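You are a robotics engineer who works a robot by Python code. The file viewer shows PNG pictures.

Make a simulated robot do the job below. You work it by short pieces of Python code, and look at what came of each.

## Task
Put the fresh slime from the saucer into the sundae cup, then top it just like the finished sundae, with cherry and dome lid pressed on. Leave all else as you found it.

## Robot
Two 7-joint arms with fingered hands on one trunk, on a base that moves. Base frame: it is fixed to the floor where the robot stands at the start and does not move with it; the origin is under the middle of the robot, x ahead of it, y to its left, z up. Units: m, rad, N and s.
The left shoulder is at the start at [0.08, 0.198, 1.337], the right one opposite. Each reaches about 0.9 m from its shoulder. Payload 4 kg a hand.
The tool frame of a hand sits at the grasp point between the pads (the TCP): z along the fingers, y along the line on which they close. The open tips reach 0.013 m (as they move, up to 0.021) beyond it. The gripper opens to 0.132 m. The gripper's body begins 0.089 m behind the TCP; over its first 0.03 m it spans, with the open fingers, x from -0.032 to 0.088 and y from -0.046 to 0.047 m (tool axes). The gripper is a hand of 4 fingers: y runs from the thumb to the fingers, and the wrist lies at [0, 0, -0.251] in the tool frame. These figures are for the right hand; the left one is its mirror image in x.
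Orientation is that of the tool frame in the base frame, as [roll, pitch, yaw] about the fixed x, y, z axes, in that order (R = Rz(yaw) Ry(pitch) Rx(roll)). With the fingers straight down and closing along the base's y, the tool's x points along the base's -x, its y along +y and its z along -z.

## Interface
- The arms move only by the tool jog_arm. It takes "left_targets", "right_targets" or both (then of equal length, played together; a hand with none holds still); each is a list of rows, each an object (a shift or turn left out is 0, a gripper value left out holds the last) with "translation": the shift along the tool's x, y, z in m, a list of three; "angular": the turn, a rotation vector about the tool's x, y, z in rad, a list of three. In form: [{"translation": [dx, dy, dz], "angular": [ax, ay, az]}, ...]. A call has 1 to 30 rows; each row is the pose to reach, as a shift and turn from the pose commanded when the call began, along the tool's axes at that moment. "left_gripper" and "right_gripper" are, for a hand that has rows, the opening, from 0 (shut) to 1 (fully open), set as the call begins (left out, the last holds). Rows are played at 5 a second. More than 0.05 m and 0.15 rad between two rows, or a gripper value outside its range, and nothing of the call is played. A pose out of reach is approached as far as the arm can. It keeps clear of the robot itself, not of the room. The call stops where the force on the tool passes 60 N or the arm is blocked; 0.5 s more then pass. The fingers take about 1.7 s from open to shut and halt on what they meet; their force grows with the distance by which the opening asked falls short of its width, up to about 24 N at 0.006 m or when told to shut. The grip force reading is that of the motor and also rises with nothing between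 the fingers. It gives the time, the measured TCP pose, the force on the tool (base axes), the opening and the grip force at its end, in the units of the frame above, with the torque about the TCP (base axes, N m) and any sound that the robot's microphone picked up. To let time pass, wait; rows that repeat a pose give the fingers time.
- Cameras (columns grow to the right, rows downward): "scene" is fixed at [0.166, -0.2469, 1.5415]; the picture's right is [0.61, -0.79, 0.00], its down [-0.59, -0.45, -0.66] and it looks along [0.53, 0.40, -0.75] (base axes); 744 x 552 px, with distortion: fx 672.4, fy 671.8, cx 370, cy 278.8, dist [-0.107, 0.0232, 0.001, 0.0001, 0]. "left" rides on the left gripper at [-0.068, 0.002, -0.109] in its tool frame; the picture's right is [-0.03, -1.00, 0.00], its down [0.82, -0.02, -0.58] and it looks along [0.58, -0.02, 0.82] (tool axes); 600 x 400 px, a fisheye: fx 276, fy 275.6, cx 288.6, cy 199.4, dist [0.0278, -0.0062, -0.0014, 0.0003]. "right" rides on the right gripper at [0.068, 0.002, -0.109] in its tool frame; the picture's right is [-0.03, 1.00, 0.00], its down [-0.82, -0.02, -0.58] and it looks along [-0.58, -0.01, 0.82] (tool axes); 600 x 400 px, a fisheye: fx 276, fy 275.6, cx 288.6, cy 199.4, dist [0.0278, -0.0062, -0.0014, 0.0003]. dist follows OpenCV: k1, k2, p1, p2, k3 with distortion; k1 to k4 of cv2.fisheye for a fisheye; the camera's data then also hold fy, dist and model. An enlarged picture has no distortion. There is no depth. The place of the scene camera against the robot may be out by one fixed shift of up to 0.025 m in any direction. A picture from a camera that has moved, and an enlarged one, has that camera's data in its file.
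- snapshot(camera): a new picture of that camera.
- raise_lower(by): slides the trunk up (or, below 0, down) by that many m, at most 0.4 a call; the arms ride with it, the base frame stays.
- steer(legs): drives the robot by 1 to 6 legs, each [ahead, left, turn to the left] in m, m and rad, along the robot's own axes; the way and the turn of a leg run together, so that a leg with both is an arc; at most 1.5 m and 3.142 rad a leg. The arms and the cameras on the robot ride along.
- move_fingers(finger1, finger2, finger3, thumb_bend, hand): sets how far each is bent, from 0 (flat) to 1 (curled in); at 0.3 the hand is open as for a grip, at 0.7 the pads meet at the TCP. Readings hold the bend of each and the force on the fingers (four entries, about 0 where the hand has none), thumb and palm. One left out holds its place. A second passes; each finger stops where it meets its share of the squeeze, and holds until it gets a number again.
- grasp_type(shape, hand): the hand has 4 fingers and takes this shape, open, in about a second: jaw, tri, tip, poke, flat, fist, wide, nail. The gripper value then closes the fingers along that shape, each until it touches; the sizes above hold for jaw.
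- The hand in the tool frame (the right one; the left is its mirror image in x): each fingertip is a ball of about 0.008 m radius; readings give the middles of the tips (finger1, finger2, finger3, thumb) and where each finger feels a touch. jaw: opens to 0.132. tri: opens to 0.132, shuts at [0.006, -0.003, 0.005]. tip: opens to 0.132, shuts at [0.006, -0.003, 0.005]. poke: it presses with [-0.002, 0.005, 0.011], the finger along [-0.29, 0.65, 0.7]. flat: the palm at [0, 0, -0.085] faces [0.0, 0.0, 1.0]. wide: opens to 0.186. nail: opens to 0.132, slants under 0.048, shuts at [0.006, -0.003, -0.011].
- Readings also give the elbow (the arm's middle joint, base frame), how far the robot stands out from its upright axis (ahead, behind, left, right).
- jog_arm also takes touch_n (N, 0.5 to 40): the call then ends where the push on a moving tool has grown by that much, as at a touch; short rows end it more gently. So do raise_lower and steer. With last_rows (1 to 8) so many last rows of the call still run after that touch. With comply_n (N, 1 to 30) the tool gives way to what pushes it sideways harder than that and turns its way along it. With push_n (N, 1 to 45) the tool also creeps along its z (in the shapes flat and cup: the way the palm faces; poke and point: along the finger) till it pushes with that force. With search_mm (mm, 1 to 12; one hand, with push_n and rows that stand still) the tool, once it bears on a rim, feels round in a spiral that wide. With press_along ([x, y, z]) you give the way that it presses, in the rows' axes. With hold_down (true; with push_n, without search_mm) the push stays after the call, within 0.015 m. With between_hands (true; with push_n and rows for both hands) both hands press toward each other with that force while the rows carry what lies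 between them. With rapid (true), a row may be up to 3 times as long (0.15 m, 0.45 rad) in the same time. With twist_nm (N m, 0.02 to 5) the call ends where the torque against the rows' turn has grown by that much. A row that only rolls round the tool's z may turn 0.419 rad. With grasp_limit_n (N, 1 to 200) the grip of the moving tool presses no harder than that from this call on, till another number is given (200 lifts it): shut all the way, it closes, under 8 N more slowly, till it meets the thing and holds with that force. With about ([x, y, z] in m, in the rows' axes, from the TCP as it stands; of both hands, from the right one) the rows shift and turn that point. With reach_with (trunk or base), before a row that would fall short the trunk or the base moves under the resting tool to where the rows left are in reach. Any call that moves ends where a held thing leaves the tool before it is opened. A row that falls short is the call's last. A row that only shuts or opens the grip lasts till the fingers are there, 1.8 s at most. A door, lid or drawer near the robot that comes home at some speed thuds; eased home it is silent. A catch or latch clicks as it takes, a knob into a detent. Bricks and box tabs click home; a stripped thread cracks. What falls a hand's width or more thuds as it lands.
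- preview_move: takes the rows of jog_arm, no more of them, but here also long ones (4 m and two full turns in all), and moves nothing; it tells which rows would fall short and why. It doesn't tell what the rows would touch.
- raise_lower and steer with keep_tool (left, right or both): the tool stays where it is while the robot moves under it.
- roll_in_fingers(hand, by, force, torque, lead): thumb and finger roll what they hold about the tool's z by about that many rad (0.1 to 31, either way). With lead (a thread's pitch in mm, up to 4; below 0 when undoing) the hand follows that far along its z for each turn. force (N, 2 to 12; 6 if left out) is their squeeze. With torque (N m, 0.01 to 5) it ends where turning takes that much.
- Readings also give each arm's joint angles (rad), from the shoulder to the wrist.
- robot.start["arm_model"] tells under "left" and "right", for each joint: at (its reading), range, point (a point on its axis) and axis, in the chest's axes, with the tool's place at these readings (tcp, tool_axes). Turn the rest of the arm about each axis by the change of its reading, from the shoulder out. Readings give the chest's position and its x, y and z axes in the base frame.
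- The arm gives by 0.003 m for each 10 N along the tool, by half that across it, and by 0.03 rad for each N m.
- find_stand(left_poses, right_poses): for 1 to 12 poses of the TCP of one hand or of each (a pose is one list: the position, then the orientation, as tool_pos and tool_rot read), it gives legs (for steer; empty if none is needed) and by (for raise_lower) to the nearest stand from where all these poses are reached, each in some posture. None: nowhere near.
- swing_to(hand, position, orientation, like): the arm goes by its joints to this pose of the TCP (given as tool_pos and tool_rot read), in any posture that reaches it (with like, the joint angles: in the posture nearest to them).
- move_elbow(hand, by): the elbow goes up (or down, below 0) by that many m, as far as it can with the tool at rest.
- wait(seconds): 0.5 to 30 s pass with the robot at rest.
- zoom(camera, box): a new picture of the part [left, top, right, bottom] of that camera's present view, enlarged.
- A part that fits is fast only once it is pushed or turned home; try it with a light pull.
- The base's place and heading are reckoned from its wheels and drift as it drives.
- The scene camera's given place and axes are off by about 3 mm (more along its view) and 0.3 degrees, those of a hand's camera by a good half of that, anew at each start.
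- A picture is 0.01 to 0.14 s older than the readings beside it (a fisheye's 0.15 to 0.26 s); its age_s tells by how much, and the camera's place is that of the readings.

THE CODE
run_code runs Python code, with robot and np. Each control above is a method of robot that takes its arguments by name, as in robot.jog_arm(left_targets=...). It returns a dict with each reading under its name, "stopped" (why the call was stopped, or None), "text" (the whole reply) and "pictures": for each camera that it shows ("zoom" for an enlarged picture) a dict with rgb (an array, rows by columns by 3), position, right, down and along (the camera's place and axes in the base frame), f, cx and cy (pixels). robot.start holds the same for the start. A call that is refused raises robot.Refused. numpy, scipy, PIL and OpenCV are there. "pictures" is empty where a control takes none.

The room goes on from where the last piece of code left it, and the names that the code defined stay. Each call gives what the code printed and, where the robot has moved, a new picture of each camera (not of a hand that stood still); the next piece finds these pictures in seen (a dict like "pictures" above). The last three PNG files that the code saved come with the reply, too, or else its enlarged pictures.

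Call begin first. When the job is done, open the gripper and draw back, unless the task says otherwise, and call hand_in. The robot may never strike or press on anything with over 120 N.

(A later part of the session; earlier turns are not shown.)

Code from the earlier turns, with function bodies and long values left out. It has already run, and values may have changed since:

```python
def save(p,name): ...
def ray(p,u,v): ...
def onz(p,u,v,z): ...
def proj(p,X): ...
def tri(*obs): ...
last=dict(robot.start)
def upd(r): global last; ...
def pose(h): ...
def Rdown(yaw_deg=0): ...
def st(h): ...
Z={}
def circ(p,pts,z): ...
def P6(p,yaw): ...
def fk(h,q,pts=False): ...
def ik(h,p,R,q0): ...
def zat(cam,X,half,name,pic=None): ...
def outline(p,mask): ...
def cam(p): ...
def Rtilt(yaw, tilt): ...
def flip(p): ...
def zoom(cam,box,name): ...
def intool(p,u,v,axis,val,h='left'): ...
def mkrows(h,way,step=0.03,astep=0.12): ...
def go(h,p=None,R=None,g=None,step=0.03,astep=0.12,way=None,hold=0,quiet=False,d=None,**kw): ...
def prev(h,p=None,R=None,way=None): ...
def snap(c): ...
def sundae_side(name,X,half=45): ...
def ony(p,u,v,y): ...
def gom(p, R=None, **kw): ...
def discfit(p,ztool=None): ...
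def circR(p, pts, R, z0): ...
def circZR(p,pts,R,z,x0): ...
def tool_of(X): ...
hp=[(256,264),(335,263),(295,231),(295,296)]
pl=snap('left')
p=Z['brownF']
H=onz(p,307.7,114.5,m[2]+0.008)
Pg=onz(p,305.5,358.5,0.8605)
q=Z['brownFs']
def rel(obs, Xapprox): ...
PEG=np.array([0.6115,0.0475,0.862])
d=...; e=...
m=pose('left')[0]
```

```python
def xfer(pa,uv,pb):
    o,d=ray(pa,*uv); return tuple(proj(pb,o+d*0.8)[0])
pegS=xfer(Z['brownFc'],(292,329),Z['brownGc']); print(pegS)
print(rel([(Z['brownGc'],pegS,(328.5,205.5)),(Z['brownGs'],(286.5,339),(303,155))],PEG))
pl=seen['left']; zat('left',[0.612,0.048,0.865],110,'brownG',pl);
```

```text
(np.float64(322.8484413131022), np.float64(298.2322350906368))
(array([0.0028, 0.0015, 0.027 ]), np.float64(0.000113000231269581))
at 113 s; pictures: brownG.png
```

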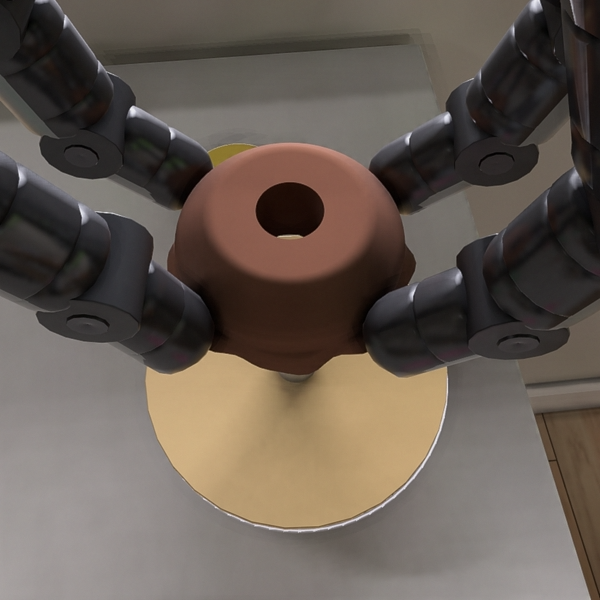

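```python
p=Z['brownG']; m=pose('left')[0]
print(circR(p,[(146,378),(447,378),(297,528),(165,450),(428,450),(220,507),(372,507)],0.0432,0.813),onz(p,290,210.5,m[2]+0.007))
go('left',d=[-0.0028,-0.0015,-0.004],step=0.002,hold=2)
zat('right',[0.612,0.048,0.865],35,'brownGs')
zoom('scene',[355,270,455,360],'brownGc')
zat('left',[0.612,0.048,0.865],110,'brownG',pl);
```

```text
(array([0.6134, 0.0488, 0.8122]), np.float64(0.00021662816018674924)) [0.613  0.0499 0.891 ]
left t 114.2 pos [0.6094, 0.0465, 0.8773] rot [-3.138, 0.0, -0.001] F [-0.3, -0.3, -0.6] T [-0.01, 0.03, 0.0] w 0.0306 gf 4.2 ff [3.5, 4.9, 3.5, 0.0, 3.5, 0.0] stopped: None
at 114 s; pictures: scene, left, brownGs.png, brownGc.png, brownG.png
```

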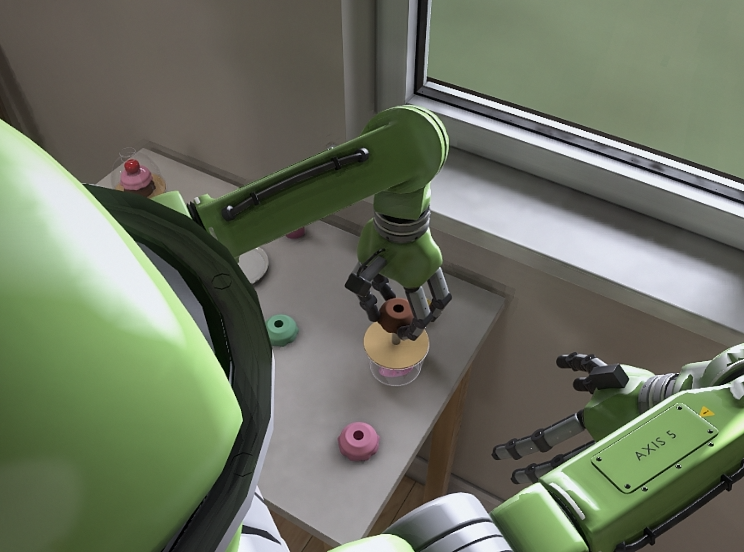

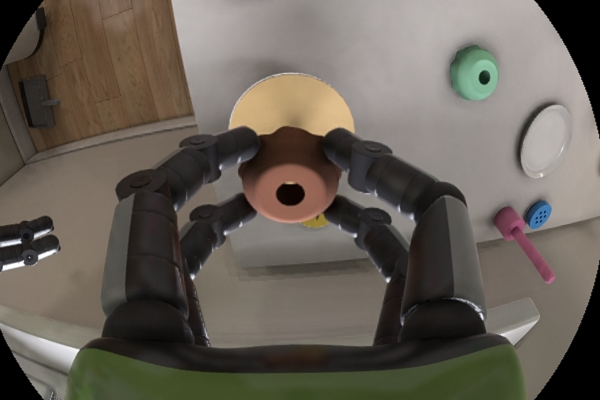

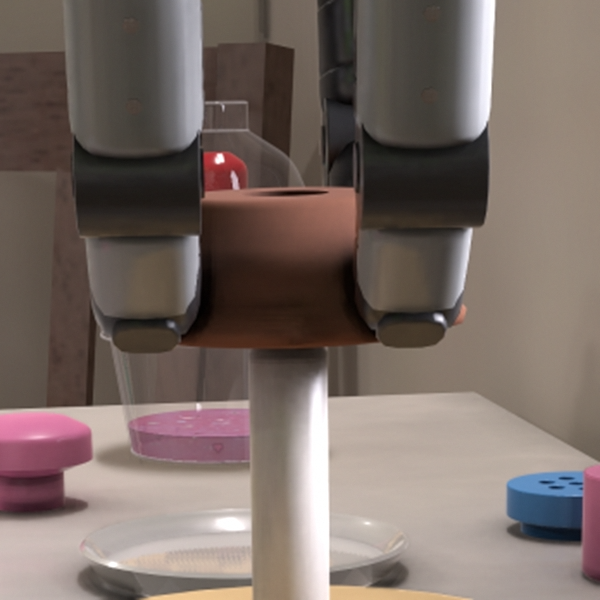

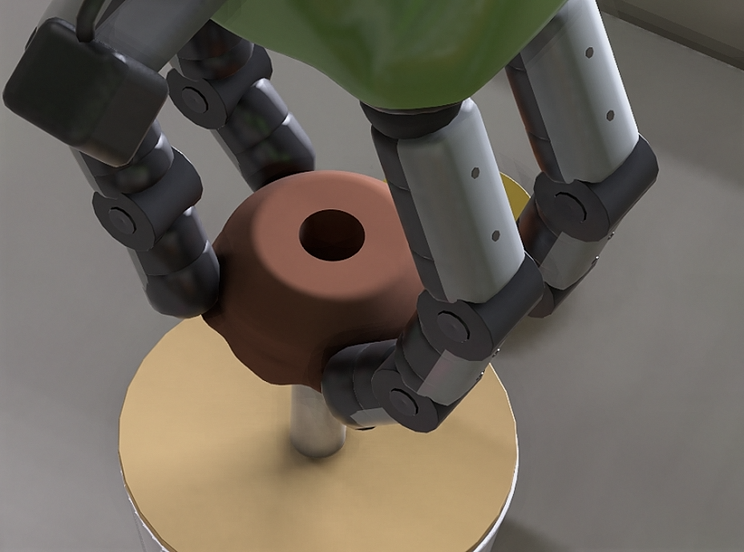

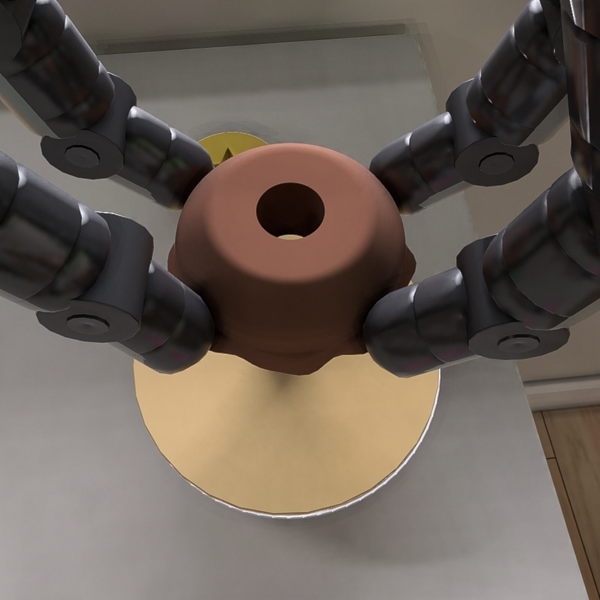

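```python
d,e=rel([(Z['brownGc'],pegS,(332,235)),(Z['brownGs'],(287,339),(288.5,192))],PEG); print(d,e)
go('left',d=[-d[0]*0.7,-d[1]*0.7,-0.0005],hold=1)
go('left',d=[0,0,-0.016],step=0.001,touch_n=2.0)
zat('right',[0.612,0.048,0.85],45,'brownGs')
zoom('scene',[355,280,455,370],'brownGc2')
zat('left',[0.612,0.048,0.865],110,'brownG',pl);
```

```text
[ 0.0004 -0.0013  0.0218] 9.390801283021971e-05
left t 115.1 pos [0.6084, 0.0472, 0.8779] rot [-3.138, 0.0, -0.001] F [0.1, -0.1, 0.3] T [-0.06, 0.0, 0.0] w 0.0307 gf 4.6 ff [3.5, 4.9, 3.5, 0.1, 3.5, 0.1] stopped: None
left t 118.8 pos [0.6089, 0.0488, 0.862] rot [-3.138, 0.0, -0.001] F [0.6, 0.8, 0.4] T [0.01, -0.04, 0.02] w 0.03 gf 4.2 ff [3.8, 4.9, 4.0, 0.0, 3.3, 0.0] stopped: None
at 119 s; pictures: scene, left, brownGs.png, brownGc2.png, brownG.png
```

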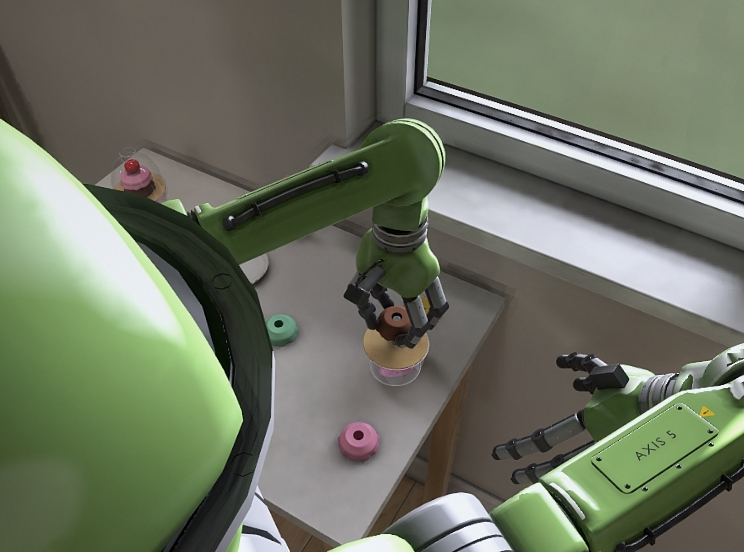

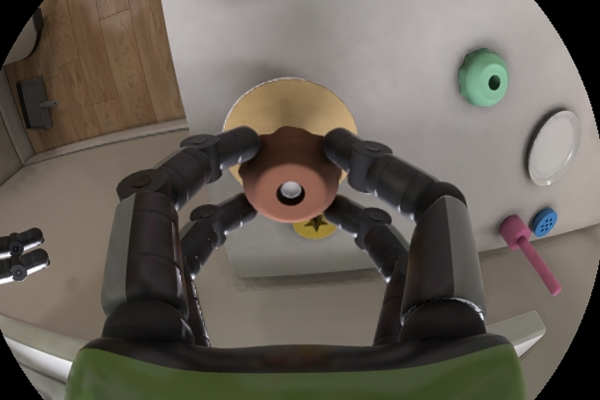

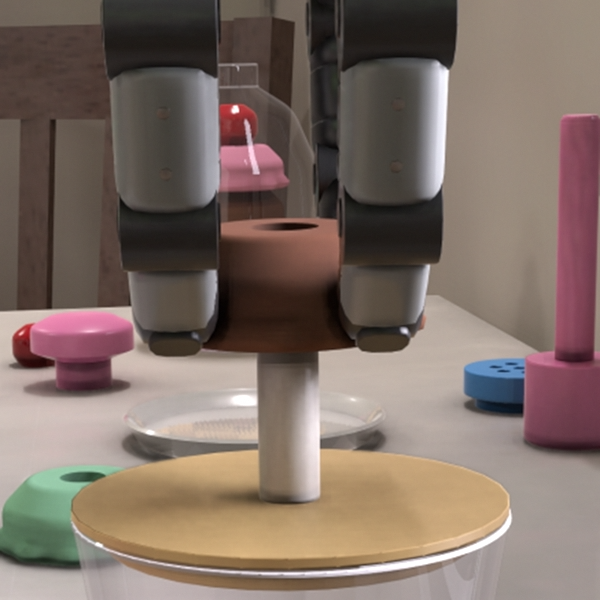

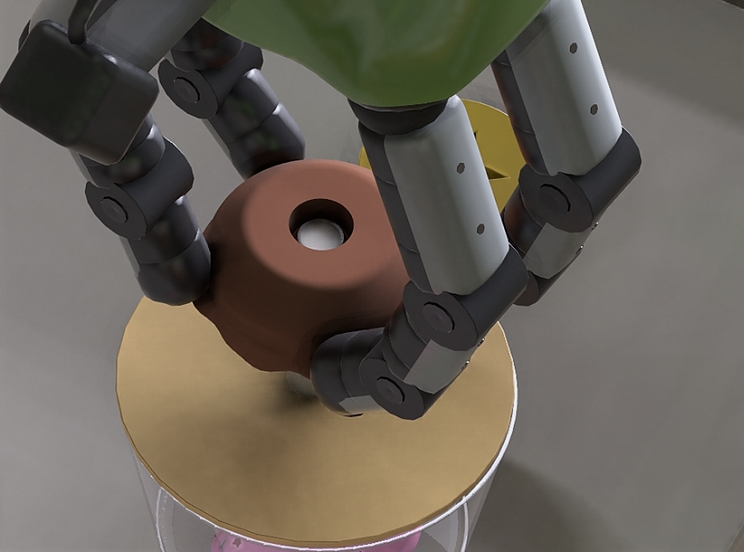

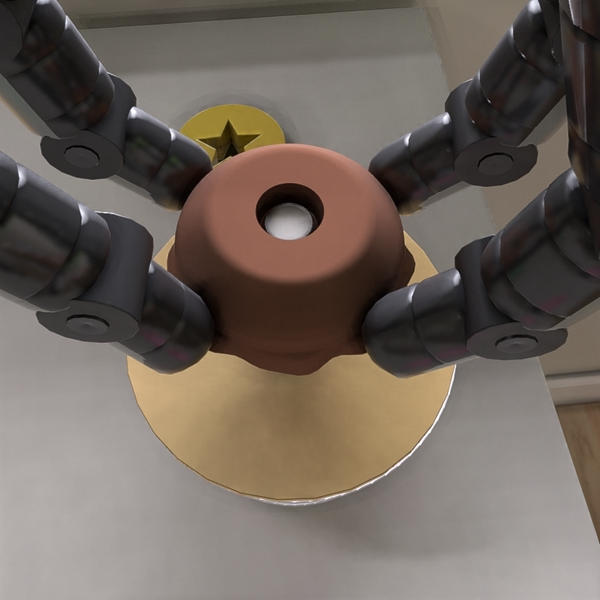

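```python
go('left',d=[0.0004,-0.0008,-0.038],step=0.002,touch_n=2.0)
zat('right',[0.612,0.048,0.83],50,'brownGs')
zat('left',[0.612,0.048,0.865],110,'brownG',pl);
```

```text
left t 123.2 pos [0.6084, 0.0462, 0.8291] rot [-3.138, 0.0, 0.002] F [0.4, 0.2, 1.1] T [0.0, -0.01, 0.02] w 0.0302 gf 4.2 ff [3.7, 5.1, 3.9, 0.1, 3.6, 0.0] stopped: stopped in row 19 (left hand): the force on the tool changed by as much as was asked; the commanded pose now lies on the row's line, as far along as the tool got
at 123 s; pictures: scene, left, brownGs.png, brownG.png
```

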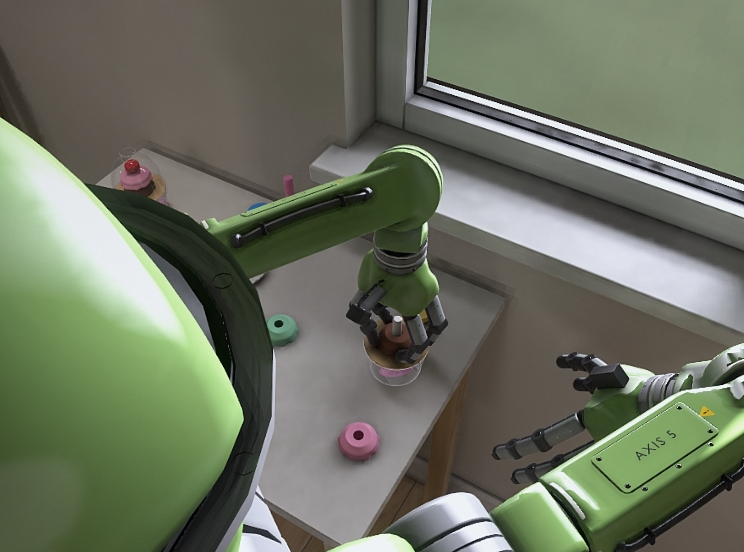

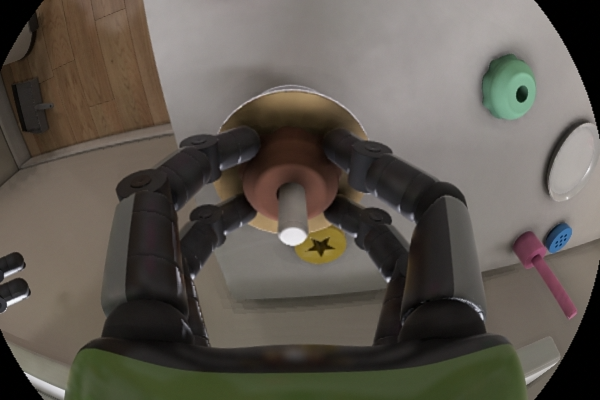

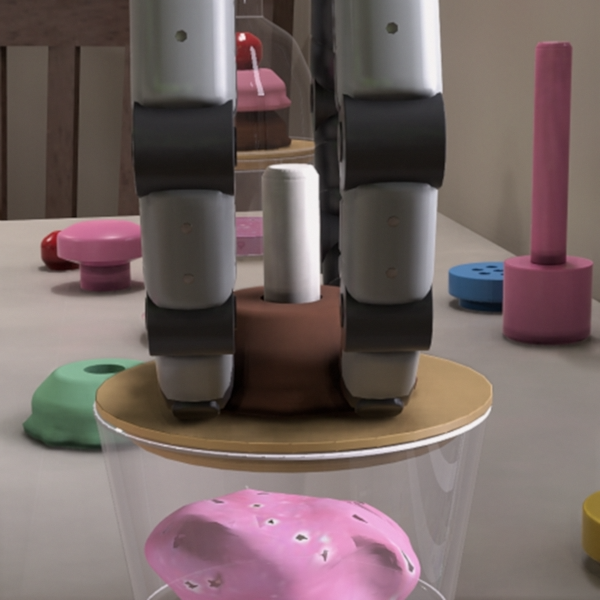

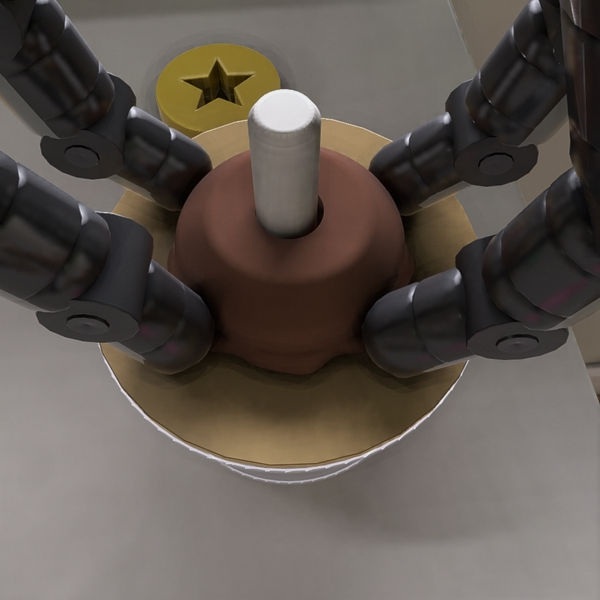

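```python
go('left',d=[0,0,0.0007],g=0.41,hold=4)
go('left',d=[0,0,0.065],step=0.015)
zat('right',[0.612,0.048,0.83],50,'brownDone')
go('left',[0.49,0.011,0.89],Rdown(-180),step=0.025)
gom([0.488,0.011,0.82],step=0.02,hold=2)
pl=snap('left')
zat('left',[0.488,0.011,0.775],80,'pinkC',pl)
print(last['left_joint angles'])
```

```text
left t 125.3 pos [0.6092, 0.0492, 0.8296] rot [-3.138, -0.001, 0.001] F [0.4, -0.1, 0.0] T [-0.01, 0.01, 0.02] w 0.0535 gf 0.1 ff [0.0, 0.0, 0.0, 0.0, 0.0, 0.0] stopped: None
left t 126.8 pos [0.609, 0.0475, 0.8953] rot [-3.136, 0.0, 0.001] F [0.2, 0.3, 0.6] T [-0.02, -0.04, 0.01] w 0.0535 gf 0.0 ff [0.0, 0.1, 0.0, 0.0, 0.0, 0.0] stopped: None
left t 128.3 pos [0.4908, 0.0133, 0.8907] rot [-3.136, 0.0, 0.001] F [0.3, 0.3, -0.1] T [0.02, 0.02, -0.04] w 0.0535 gf 0.0 ff [0.0, 0.0, 0.0, 0.0, 0.0, 0.0] stopped: None
left t 129.6 pos [0.4881, 0.0107, 0.8208] rot [3.14, -0.004, 0.0] F [0.4, -0.1, -1.0] T [0.0, 0.0, 0.01] w 0.0535 gf 0.1 ff [0.0, 0.1, 0.1, 0.0, 0.1, 0.0] stopped: None
[-0.67, -0.396, 1.354, 0.661, 0.644, -1.97, -0.258]
at 130 s; pictures: scene, left, brownDone.png, pinkC.png
```

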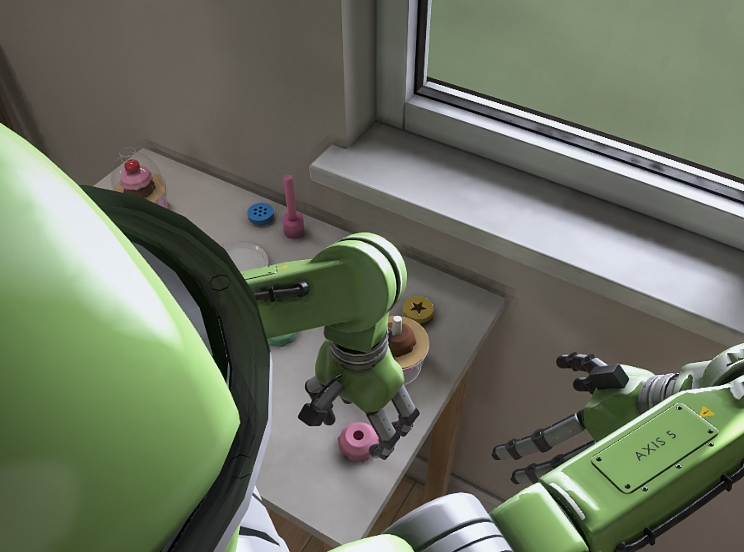

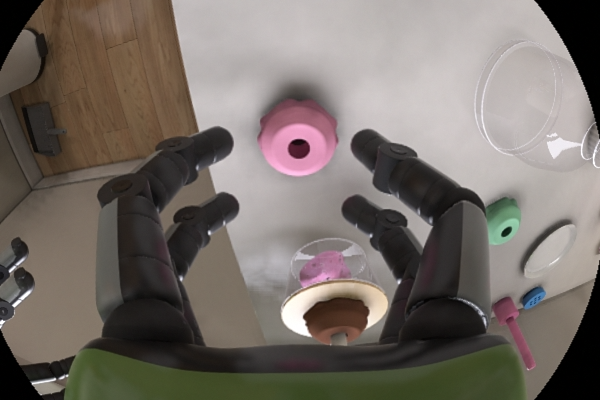

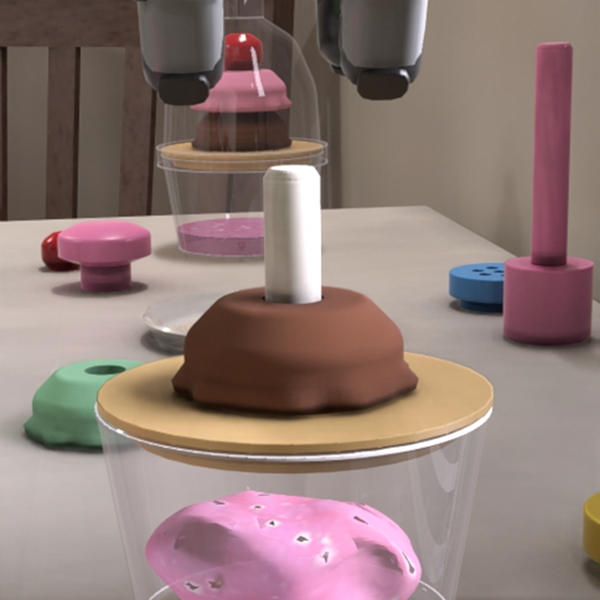

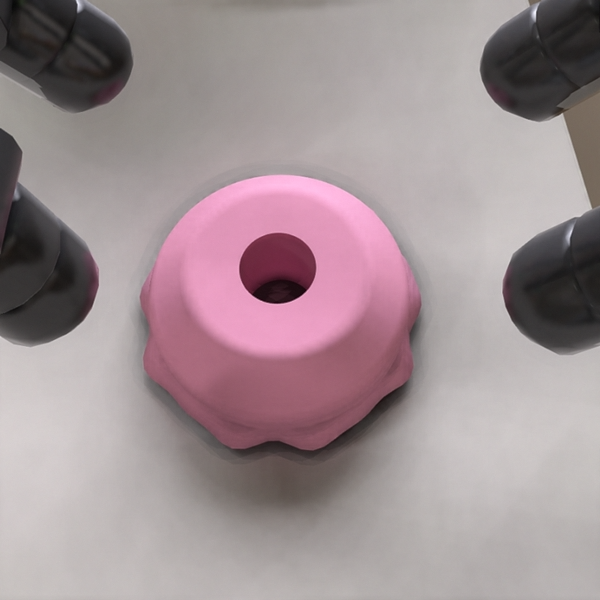

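```python
p=Z['pinkC']
c=circ(p,[(239,268),(316,268),(278,233),(278,304)],0.781)[0]; print(c)
tx,ty=c[0]-0.002,c[1]-0.0005
gom([tx,ty,0.79],step=0.008,touch_n=2.5)
gom([tx,ty,0.768],step=0.002,touch_n=2.0)
zat('left',[0.488,0.011,0.735],100,'pinkD',pl);
```

```text
[0.4869 0.015  0.0066]
left t 131.3 pos [0.4858, 0.0118, 0.7874] rot [3.14, -0.004, 0.001] F [0.3, -0.4, 1.2] T [0.04, 0.0, 0.02] w 0.0535 gf 0.0 ff [0.1, 0.0, 0.0, 0.1, 0.0, 0.0] stopped: None
left t 133.8 pos [0.4857, 0.0175, 0.7744] rot [3.14, -0.004, 0.001] F [-0.2, -1.1, 0.3] T [0.01, -0.05, -0.01] w 0.0535 gf 0.0 ff [0.1, 0.1, 0.0, 0.0, 0.0, 0.0] stopped: stopped in row 9 (left hand): the force on the tool changed by as much as was asked; the commanded pose now lies on the row's line, as far along as the tool got
at 134 s; pictures: scene, left, pinkD.png
```

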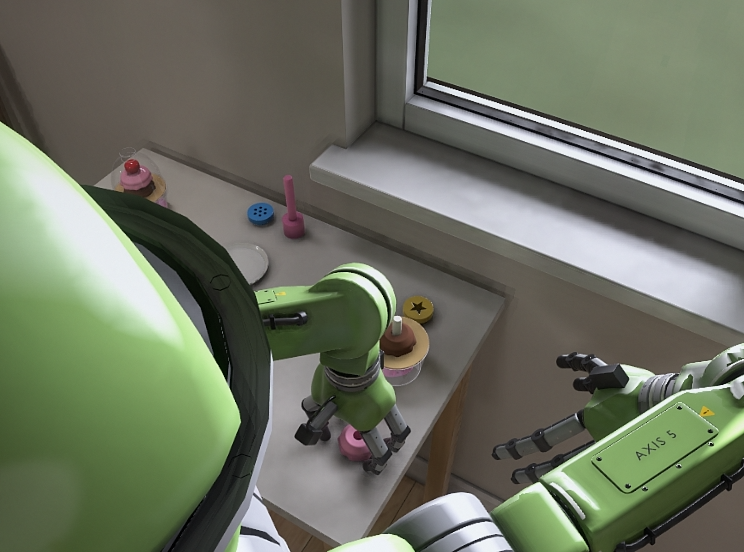

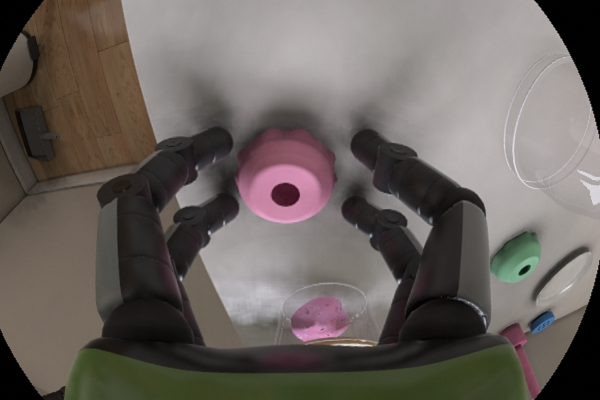

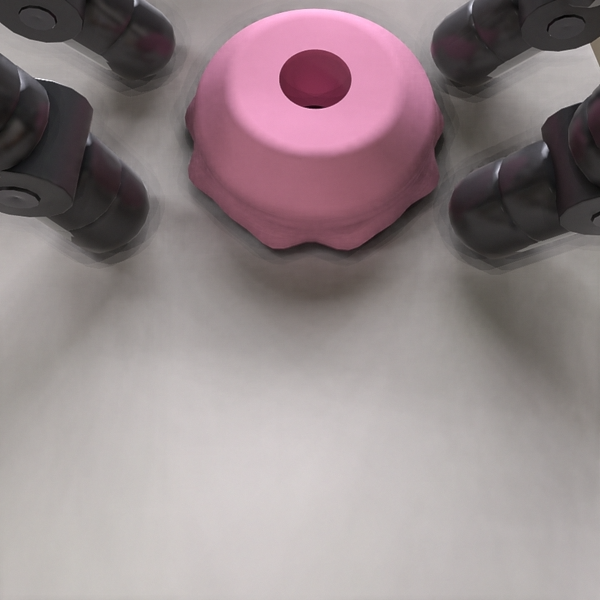

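```python
go('left',d=[0,-0.002,0.0004],hold=1)
go('left',g=0.0,grasp_limit_n=6,hold=5)
print(last['left_fingertips'])
zoom('left',[190,80,390,280],'pinkD')
go('left',d=[0,0,0.02],step=0.005,hold=3)
zoom('left',[190,80,390,280],'pinkE');
```

```text
left t 134.2 pos [0.486, 0.0157, 0.7751] rot [3.138, -0.006, 0.001] F [0.0, 0.1, 1.4] T [-0.04, 0.05, 0.02] w 0.0535 gf 0.0 ff [1.3, 0.0, 0.1, 0.1, 0.1, 0.0] stopped: None
left t 136.2 pos [0.4856, 0.0154, 0.7752] rot [3.138, -0.007, -0.001] F [-0.4, -0.4, 1.2] T [-0.02, 0.01, 0.0] w 0.0285 gf 5.9 ff [4.9, 7.6, 5.3, 0.1, 5.3, 0.1] stopped: None
[[-0.0183, 0.0225, 0.0052], [0.0178, 0.026, 0.0062], [0.0184, -0.0242, 0.0042], [-0.0193, -0.0197, 0.0048]]
left t 137.7 pos [0.4849, 0.0154, 0.7929] rot [3.14, -0.004, 0.001] F [-0.4, 0.5, 0.2] T [0.01, 0.01, 0.0] w 0.0287 gf 6.2 ff [4.9, 6.2, 5.4, 0.0, 5.3, 0.0] stopped: None
at 138 s; pictures: scene, left, pinkD.png, pinkE.png
```

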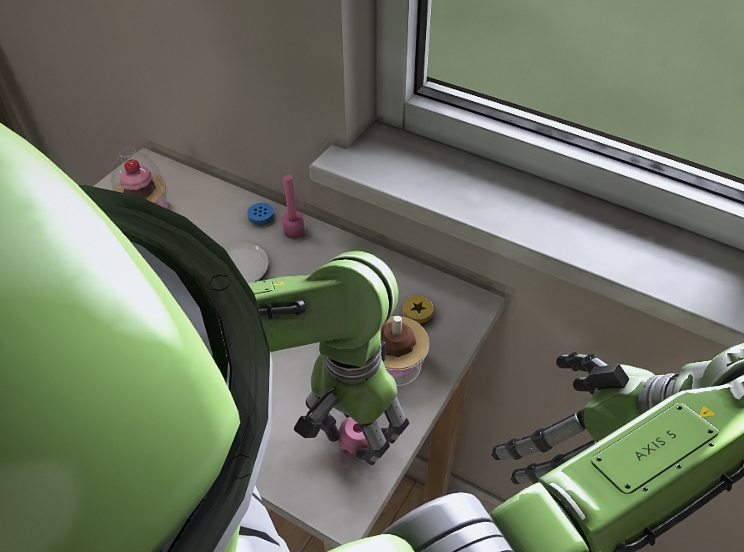

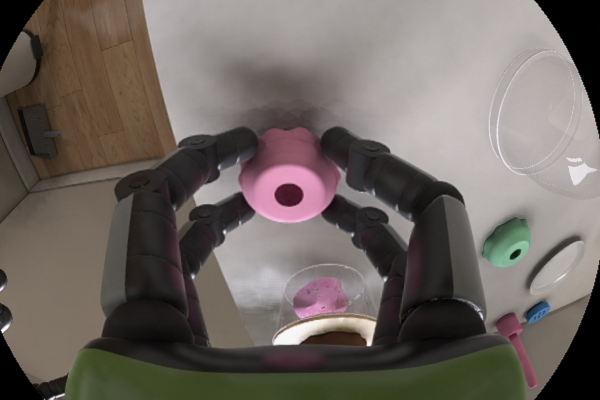

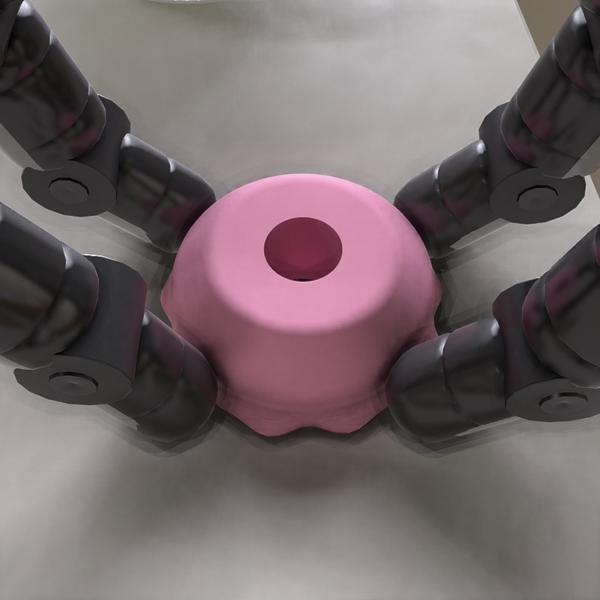

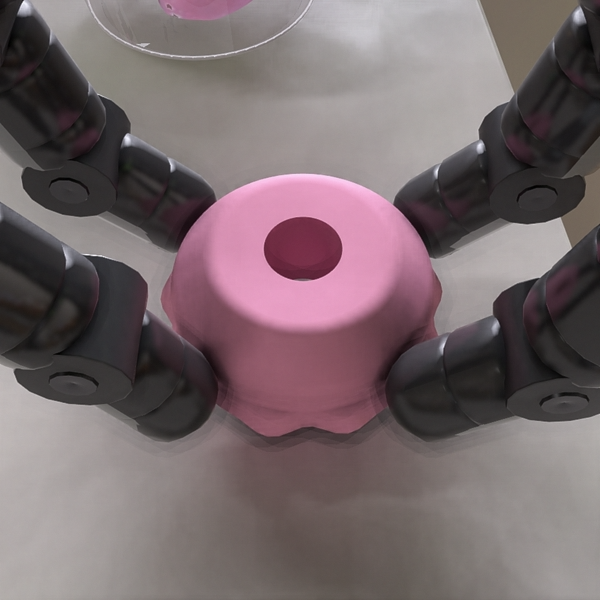

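```python
go('left',way=[([0.49,0.016,0.90],Rdown(-180))],step=0.025)
zoom('scene',[355,270,455,360],'pegRef')
go('left',[0.609,0.049,0.90],step=0.02)
go('left',[0.609,0.049,0.884],step=0.005,hold=2)
zat('right',[0.612,0.048,0.865],35,'pinkGs')
zoom('scene',[355,270,455,360],'pinkGc');
```

```text
left t 139.1 pos [0.4891, 0.0146, 0.8987] rot [-3.14, -0.002, 0.0] F [0.8, -0.4, 0.0] T [0.02, 0.0, 0.01] w 0.0287 gf 5.8 ff [4.9, 6.1, 5.8, 0.1, 5.5, 0.1] stopped: None
left t 141.1 pos [0.6077, 0.0474, 0.8991] rot [-3.141, 0.0, 0.0] F [0.2, 0.3, -0.8] T [0.0, -0.01, 0.0] w 0.0289 gf 6.1 ff [4.8, 6.8, 6.7, 0.0, 6.2, 0.1] stopped: None
left t 142.3 pos [0.6078, 0.0463, 0.8832] rot [-3.139, 0.0, 0.0] F [0.5, 0.2, -0.2] T [-0.01, 0.03, 0.02] w 0.0289 gf 6.1 ff [4.8, 6.8, 6.7, 0.1, 6.4, 0.0] stopped: None
at 142 s; pictures: scene, left, pegRef.png, pinkGs.png, pinkGc.png
```

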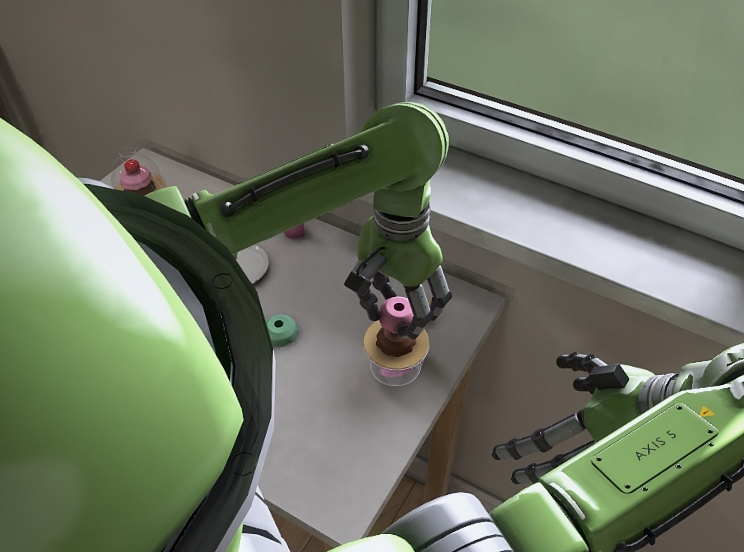

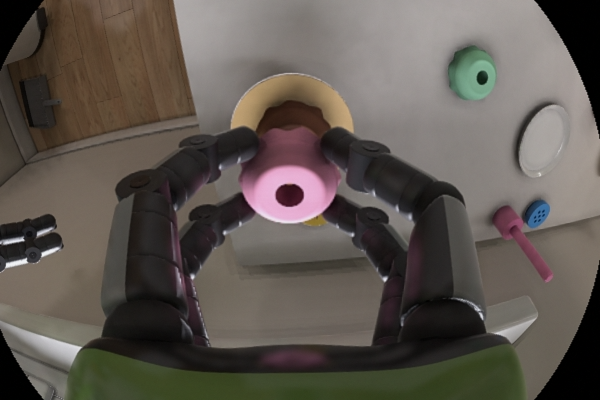

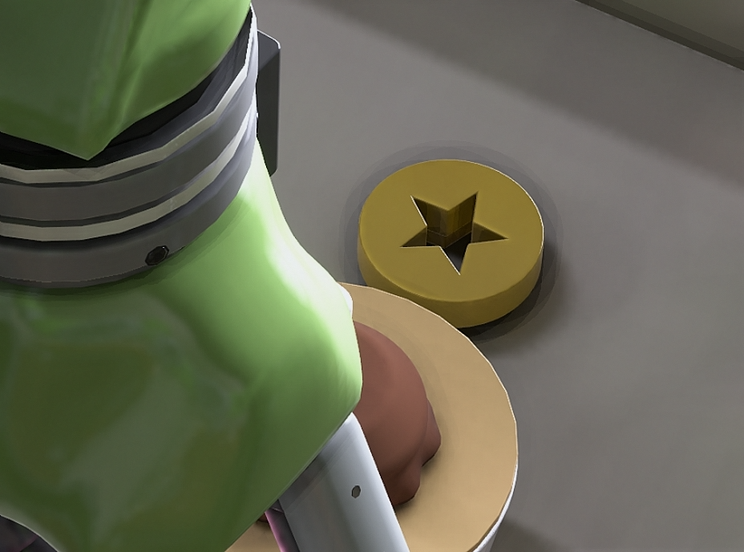

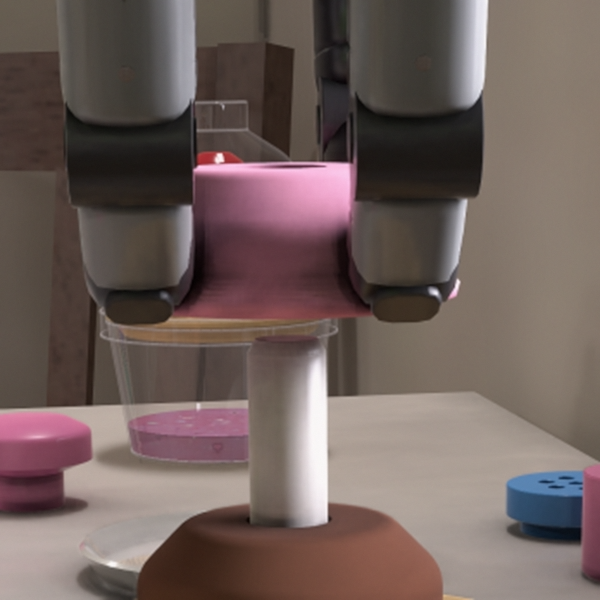

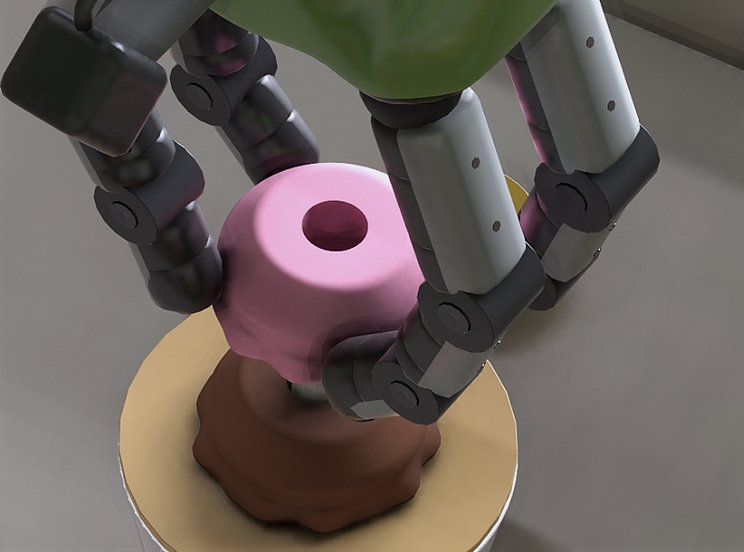

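```python
d,e=rel([(Z['pinkGc'],pegS,(335,225.5)),(Z['pinkGs'],(286.5,339),(286,165))],PEG); print(d,e)
go('left',d=[-d[0],-d[1],-0.002],step=0.001,hold=2)
zat('right',[0.612,0.048,0.865],35,'pinkGs')
zoom('scene',[355,270,455,360],'pinkGc');
```

```text
[ 0.0001 -0.0021  0.0258] 9.619829714151498e-05
left t 143.4 pos [0.6066, 0.0487, 0.8805] rot [-3.139, 0.0, 0.0] F [-0.6, 0.7, -0.3] T [0.02, -0.03, -0.01] w 0.0295 gf 5.7 ff [5.2, 6.9, 7.1, 0.1, 6.4, 0.1] stopped: None
at 143 s; pictures: scene, pinkGs.png, pinkGc.png
```

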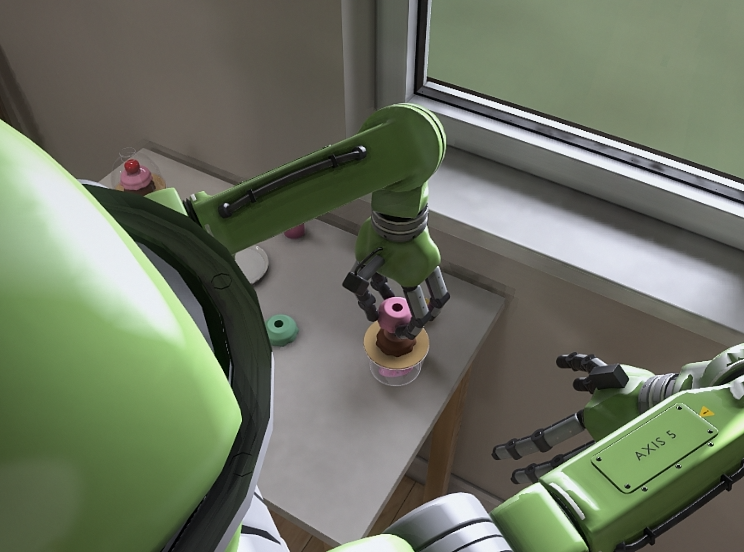

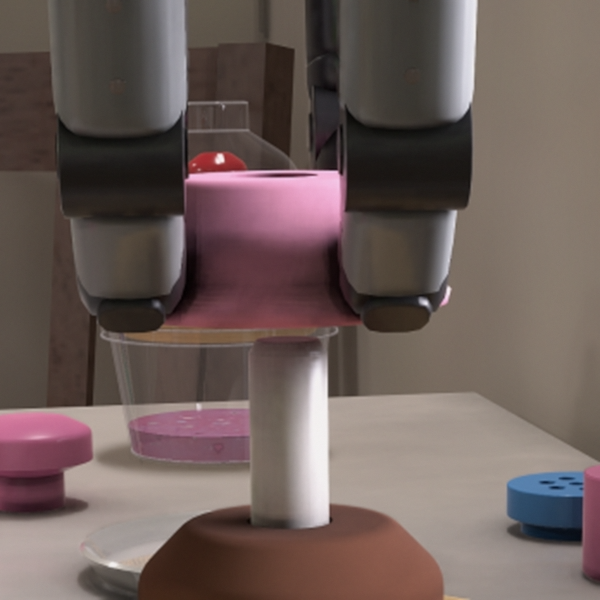

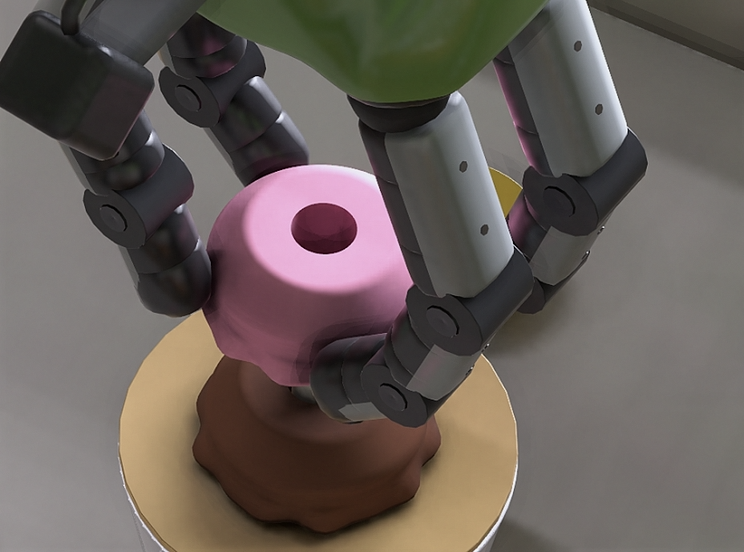

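```python
d,e=rel([(Z['pinkGc'],pegS,(324,228.5)),(Z['pinkGs'],(287.5,339),(276.5,174.5))],PEG); print(d,e)
go('left',d=[-d[0]*0.9,-d[1]*0.7,-0.001],hold=2)
go('left',d=[0,0,-0.016],step=0.001,touch_n=2.0)
zat('right',[0.612,0.048,0.85],45,'pinkGs')
zoom('scene',[355,270,455,360],'pinkGc')
zoom('left',[190,80,390,280],'pinkG');
```

```text
[-0.0013 -0.0003  0.0245] 6.417039669848125e-05
left t 144.2 pos [0.6091, 0.0478, 0.8799] rot [-3.138, 0.0, 0.0] F [0.2, 0.0, -0.2] T [-0.02, 0.0, -0.01] w 0.0291 gf 5.7 ff [5.0, 6.8, 6.8, 0.0, 6.3, 0.0] stopped: None
left t 147.9 pos [0.6085, 0.0495, 0.8643] rot [-3.138, 0.0, 0.0] F [-0.3, 0.6, -0.1] T [0.02, 0.01, 0.01] w 0.0292 gf 6.2 ff [5.0, 6.9, 6.8, 0.1, 6.4, 0.0] stopped: None
at 148 s; pictures: scene, left, pinkGs.png, pinkGc.png, pinkG.png
```

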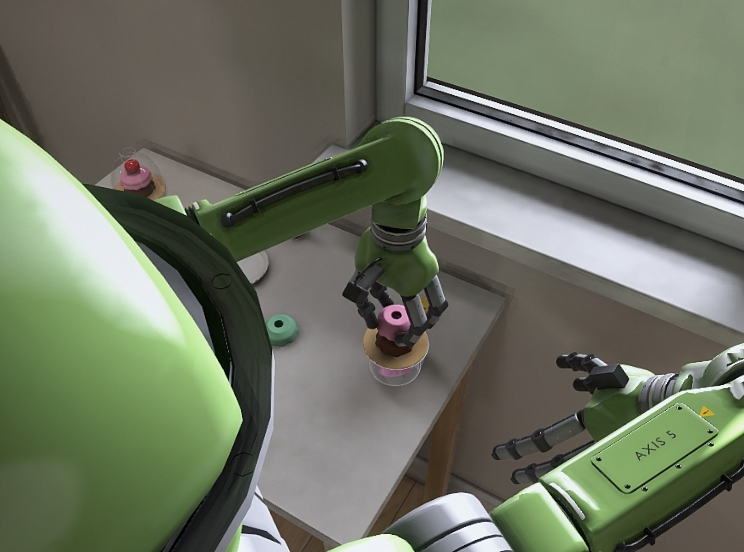

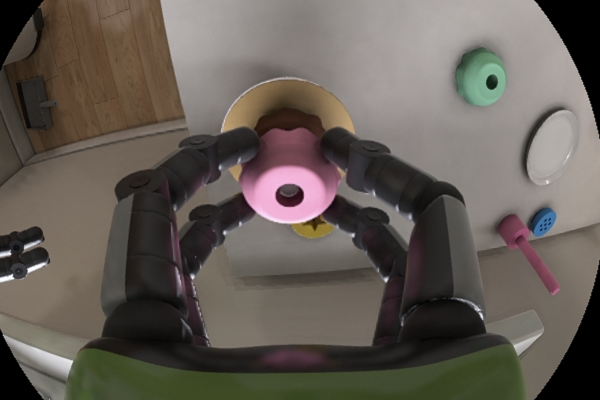

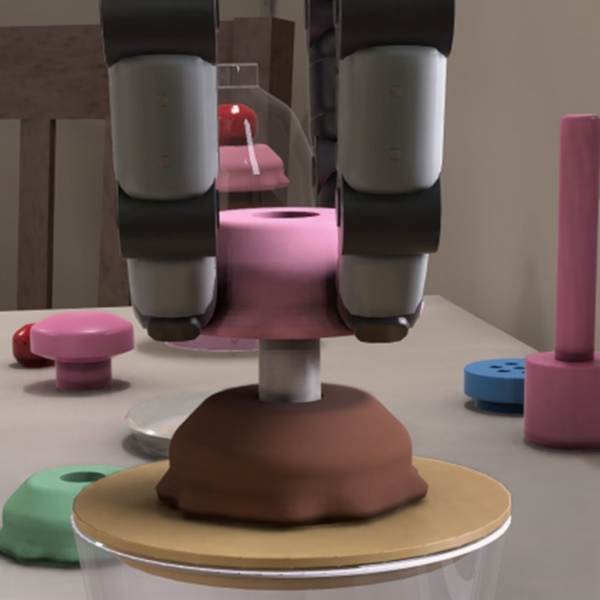

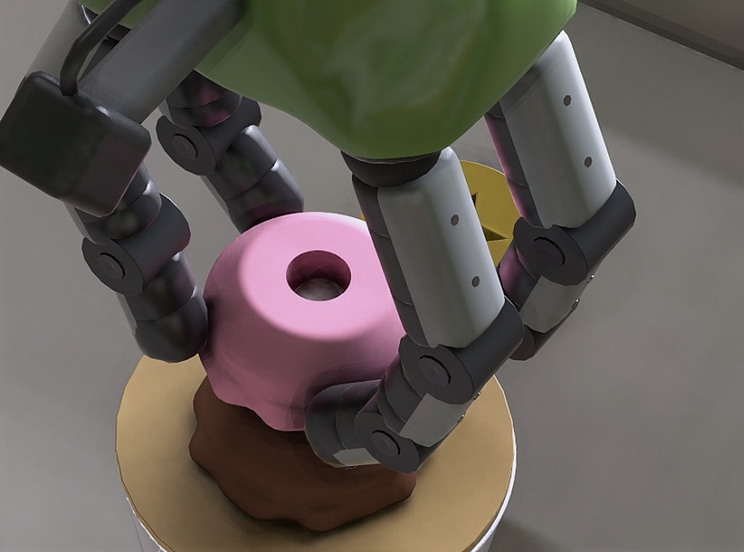

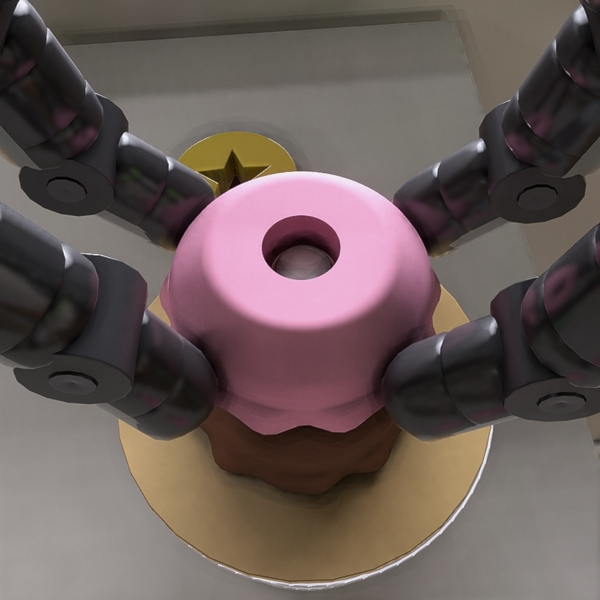

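```python
r=go('left',d=[0.0003,-0.0008,-0.02],step=0.0015,touch_n=2.0)
zat('right',[0.612,0.048,0.84],45,'pinkGs')
if r['stopped'] and pose('left')[0][2]<0.853:
    go('left',g=0.41,hold=4)
    go('left',d=[0,0,0.06],step=0.015,hold=1)
    zat('right',[0.612,0.048,0.84],45,'pinkDone')
    zat('left',[0.612,0.048,0.85],80,'pinkDoneL')
```

```text
left t 151.1 pos [0.6095, 0.0491, 0.8484] rot [-3.141, 0.0, -0.001] F [-0.7, 0.7, 1.0] T [0.0, -0.01, 0.0] w 0.0294 gf 5.5 ff [5.6, 6.7, 7.2, 0.1, 6.4, 0.1] stopped: stopped in row 14 (left hand): the force on the tool changed by as much as was asked; the commanded pose now lies on the row's line, as far along as the tool got
left t 153.3 pos [0.6088, 0.0498, 0.8477] rot [-3.139, 0.0, -0.001] F [0.3, 0.1, -0.6] T [-0.03, 0.02, 0.01] w 0.0534 gf 0.2 ff [0.0, 0.0, 0.1, 0.0, 0.1, 0.0] stopped: None
left t 154.5 pos [0.6063, 0.0496, 0.9079] rot [-3.139, -0.002, -0.001] F [-0.4, 0.2, -0.2] T [0.02, 0.03, -0.04] w 0.0534 gf 0.0 ff [0.0, 0.1, 0.0, 0.1, 0.0, 0.1] stopped: None
at 155 s; pictures: scene, left, pinkGs.png, pinkDone.png, pinkDoneL.png
```

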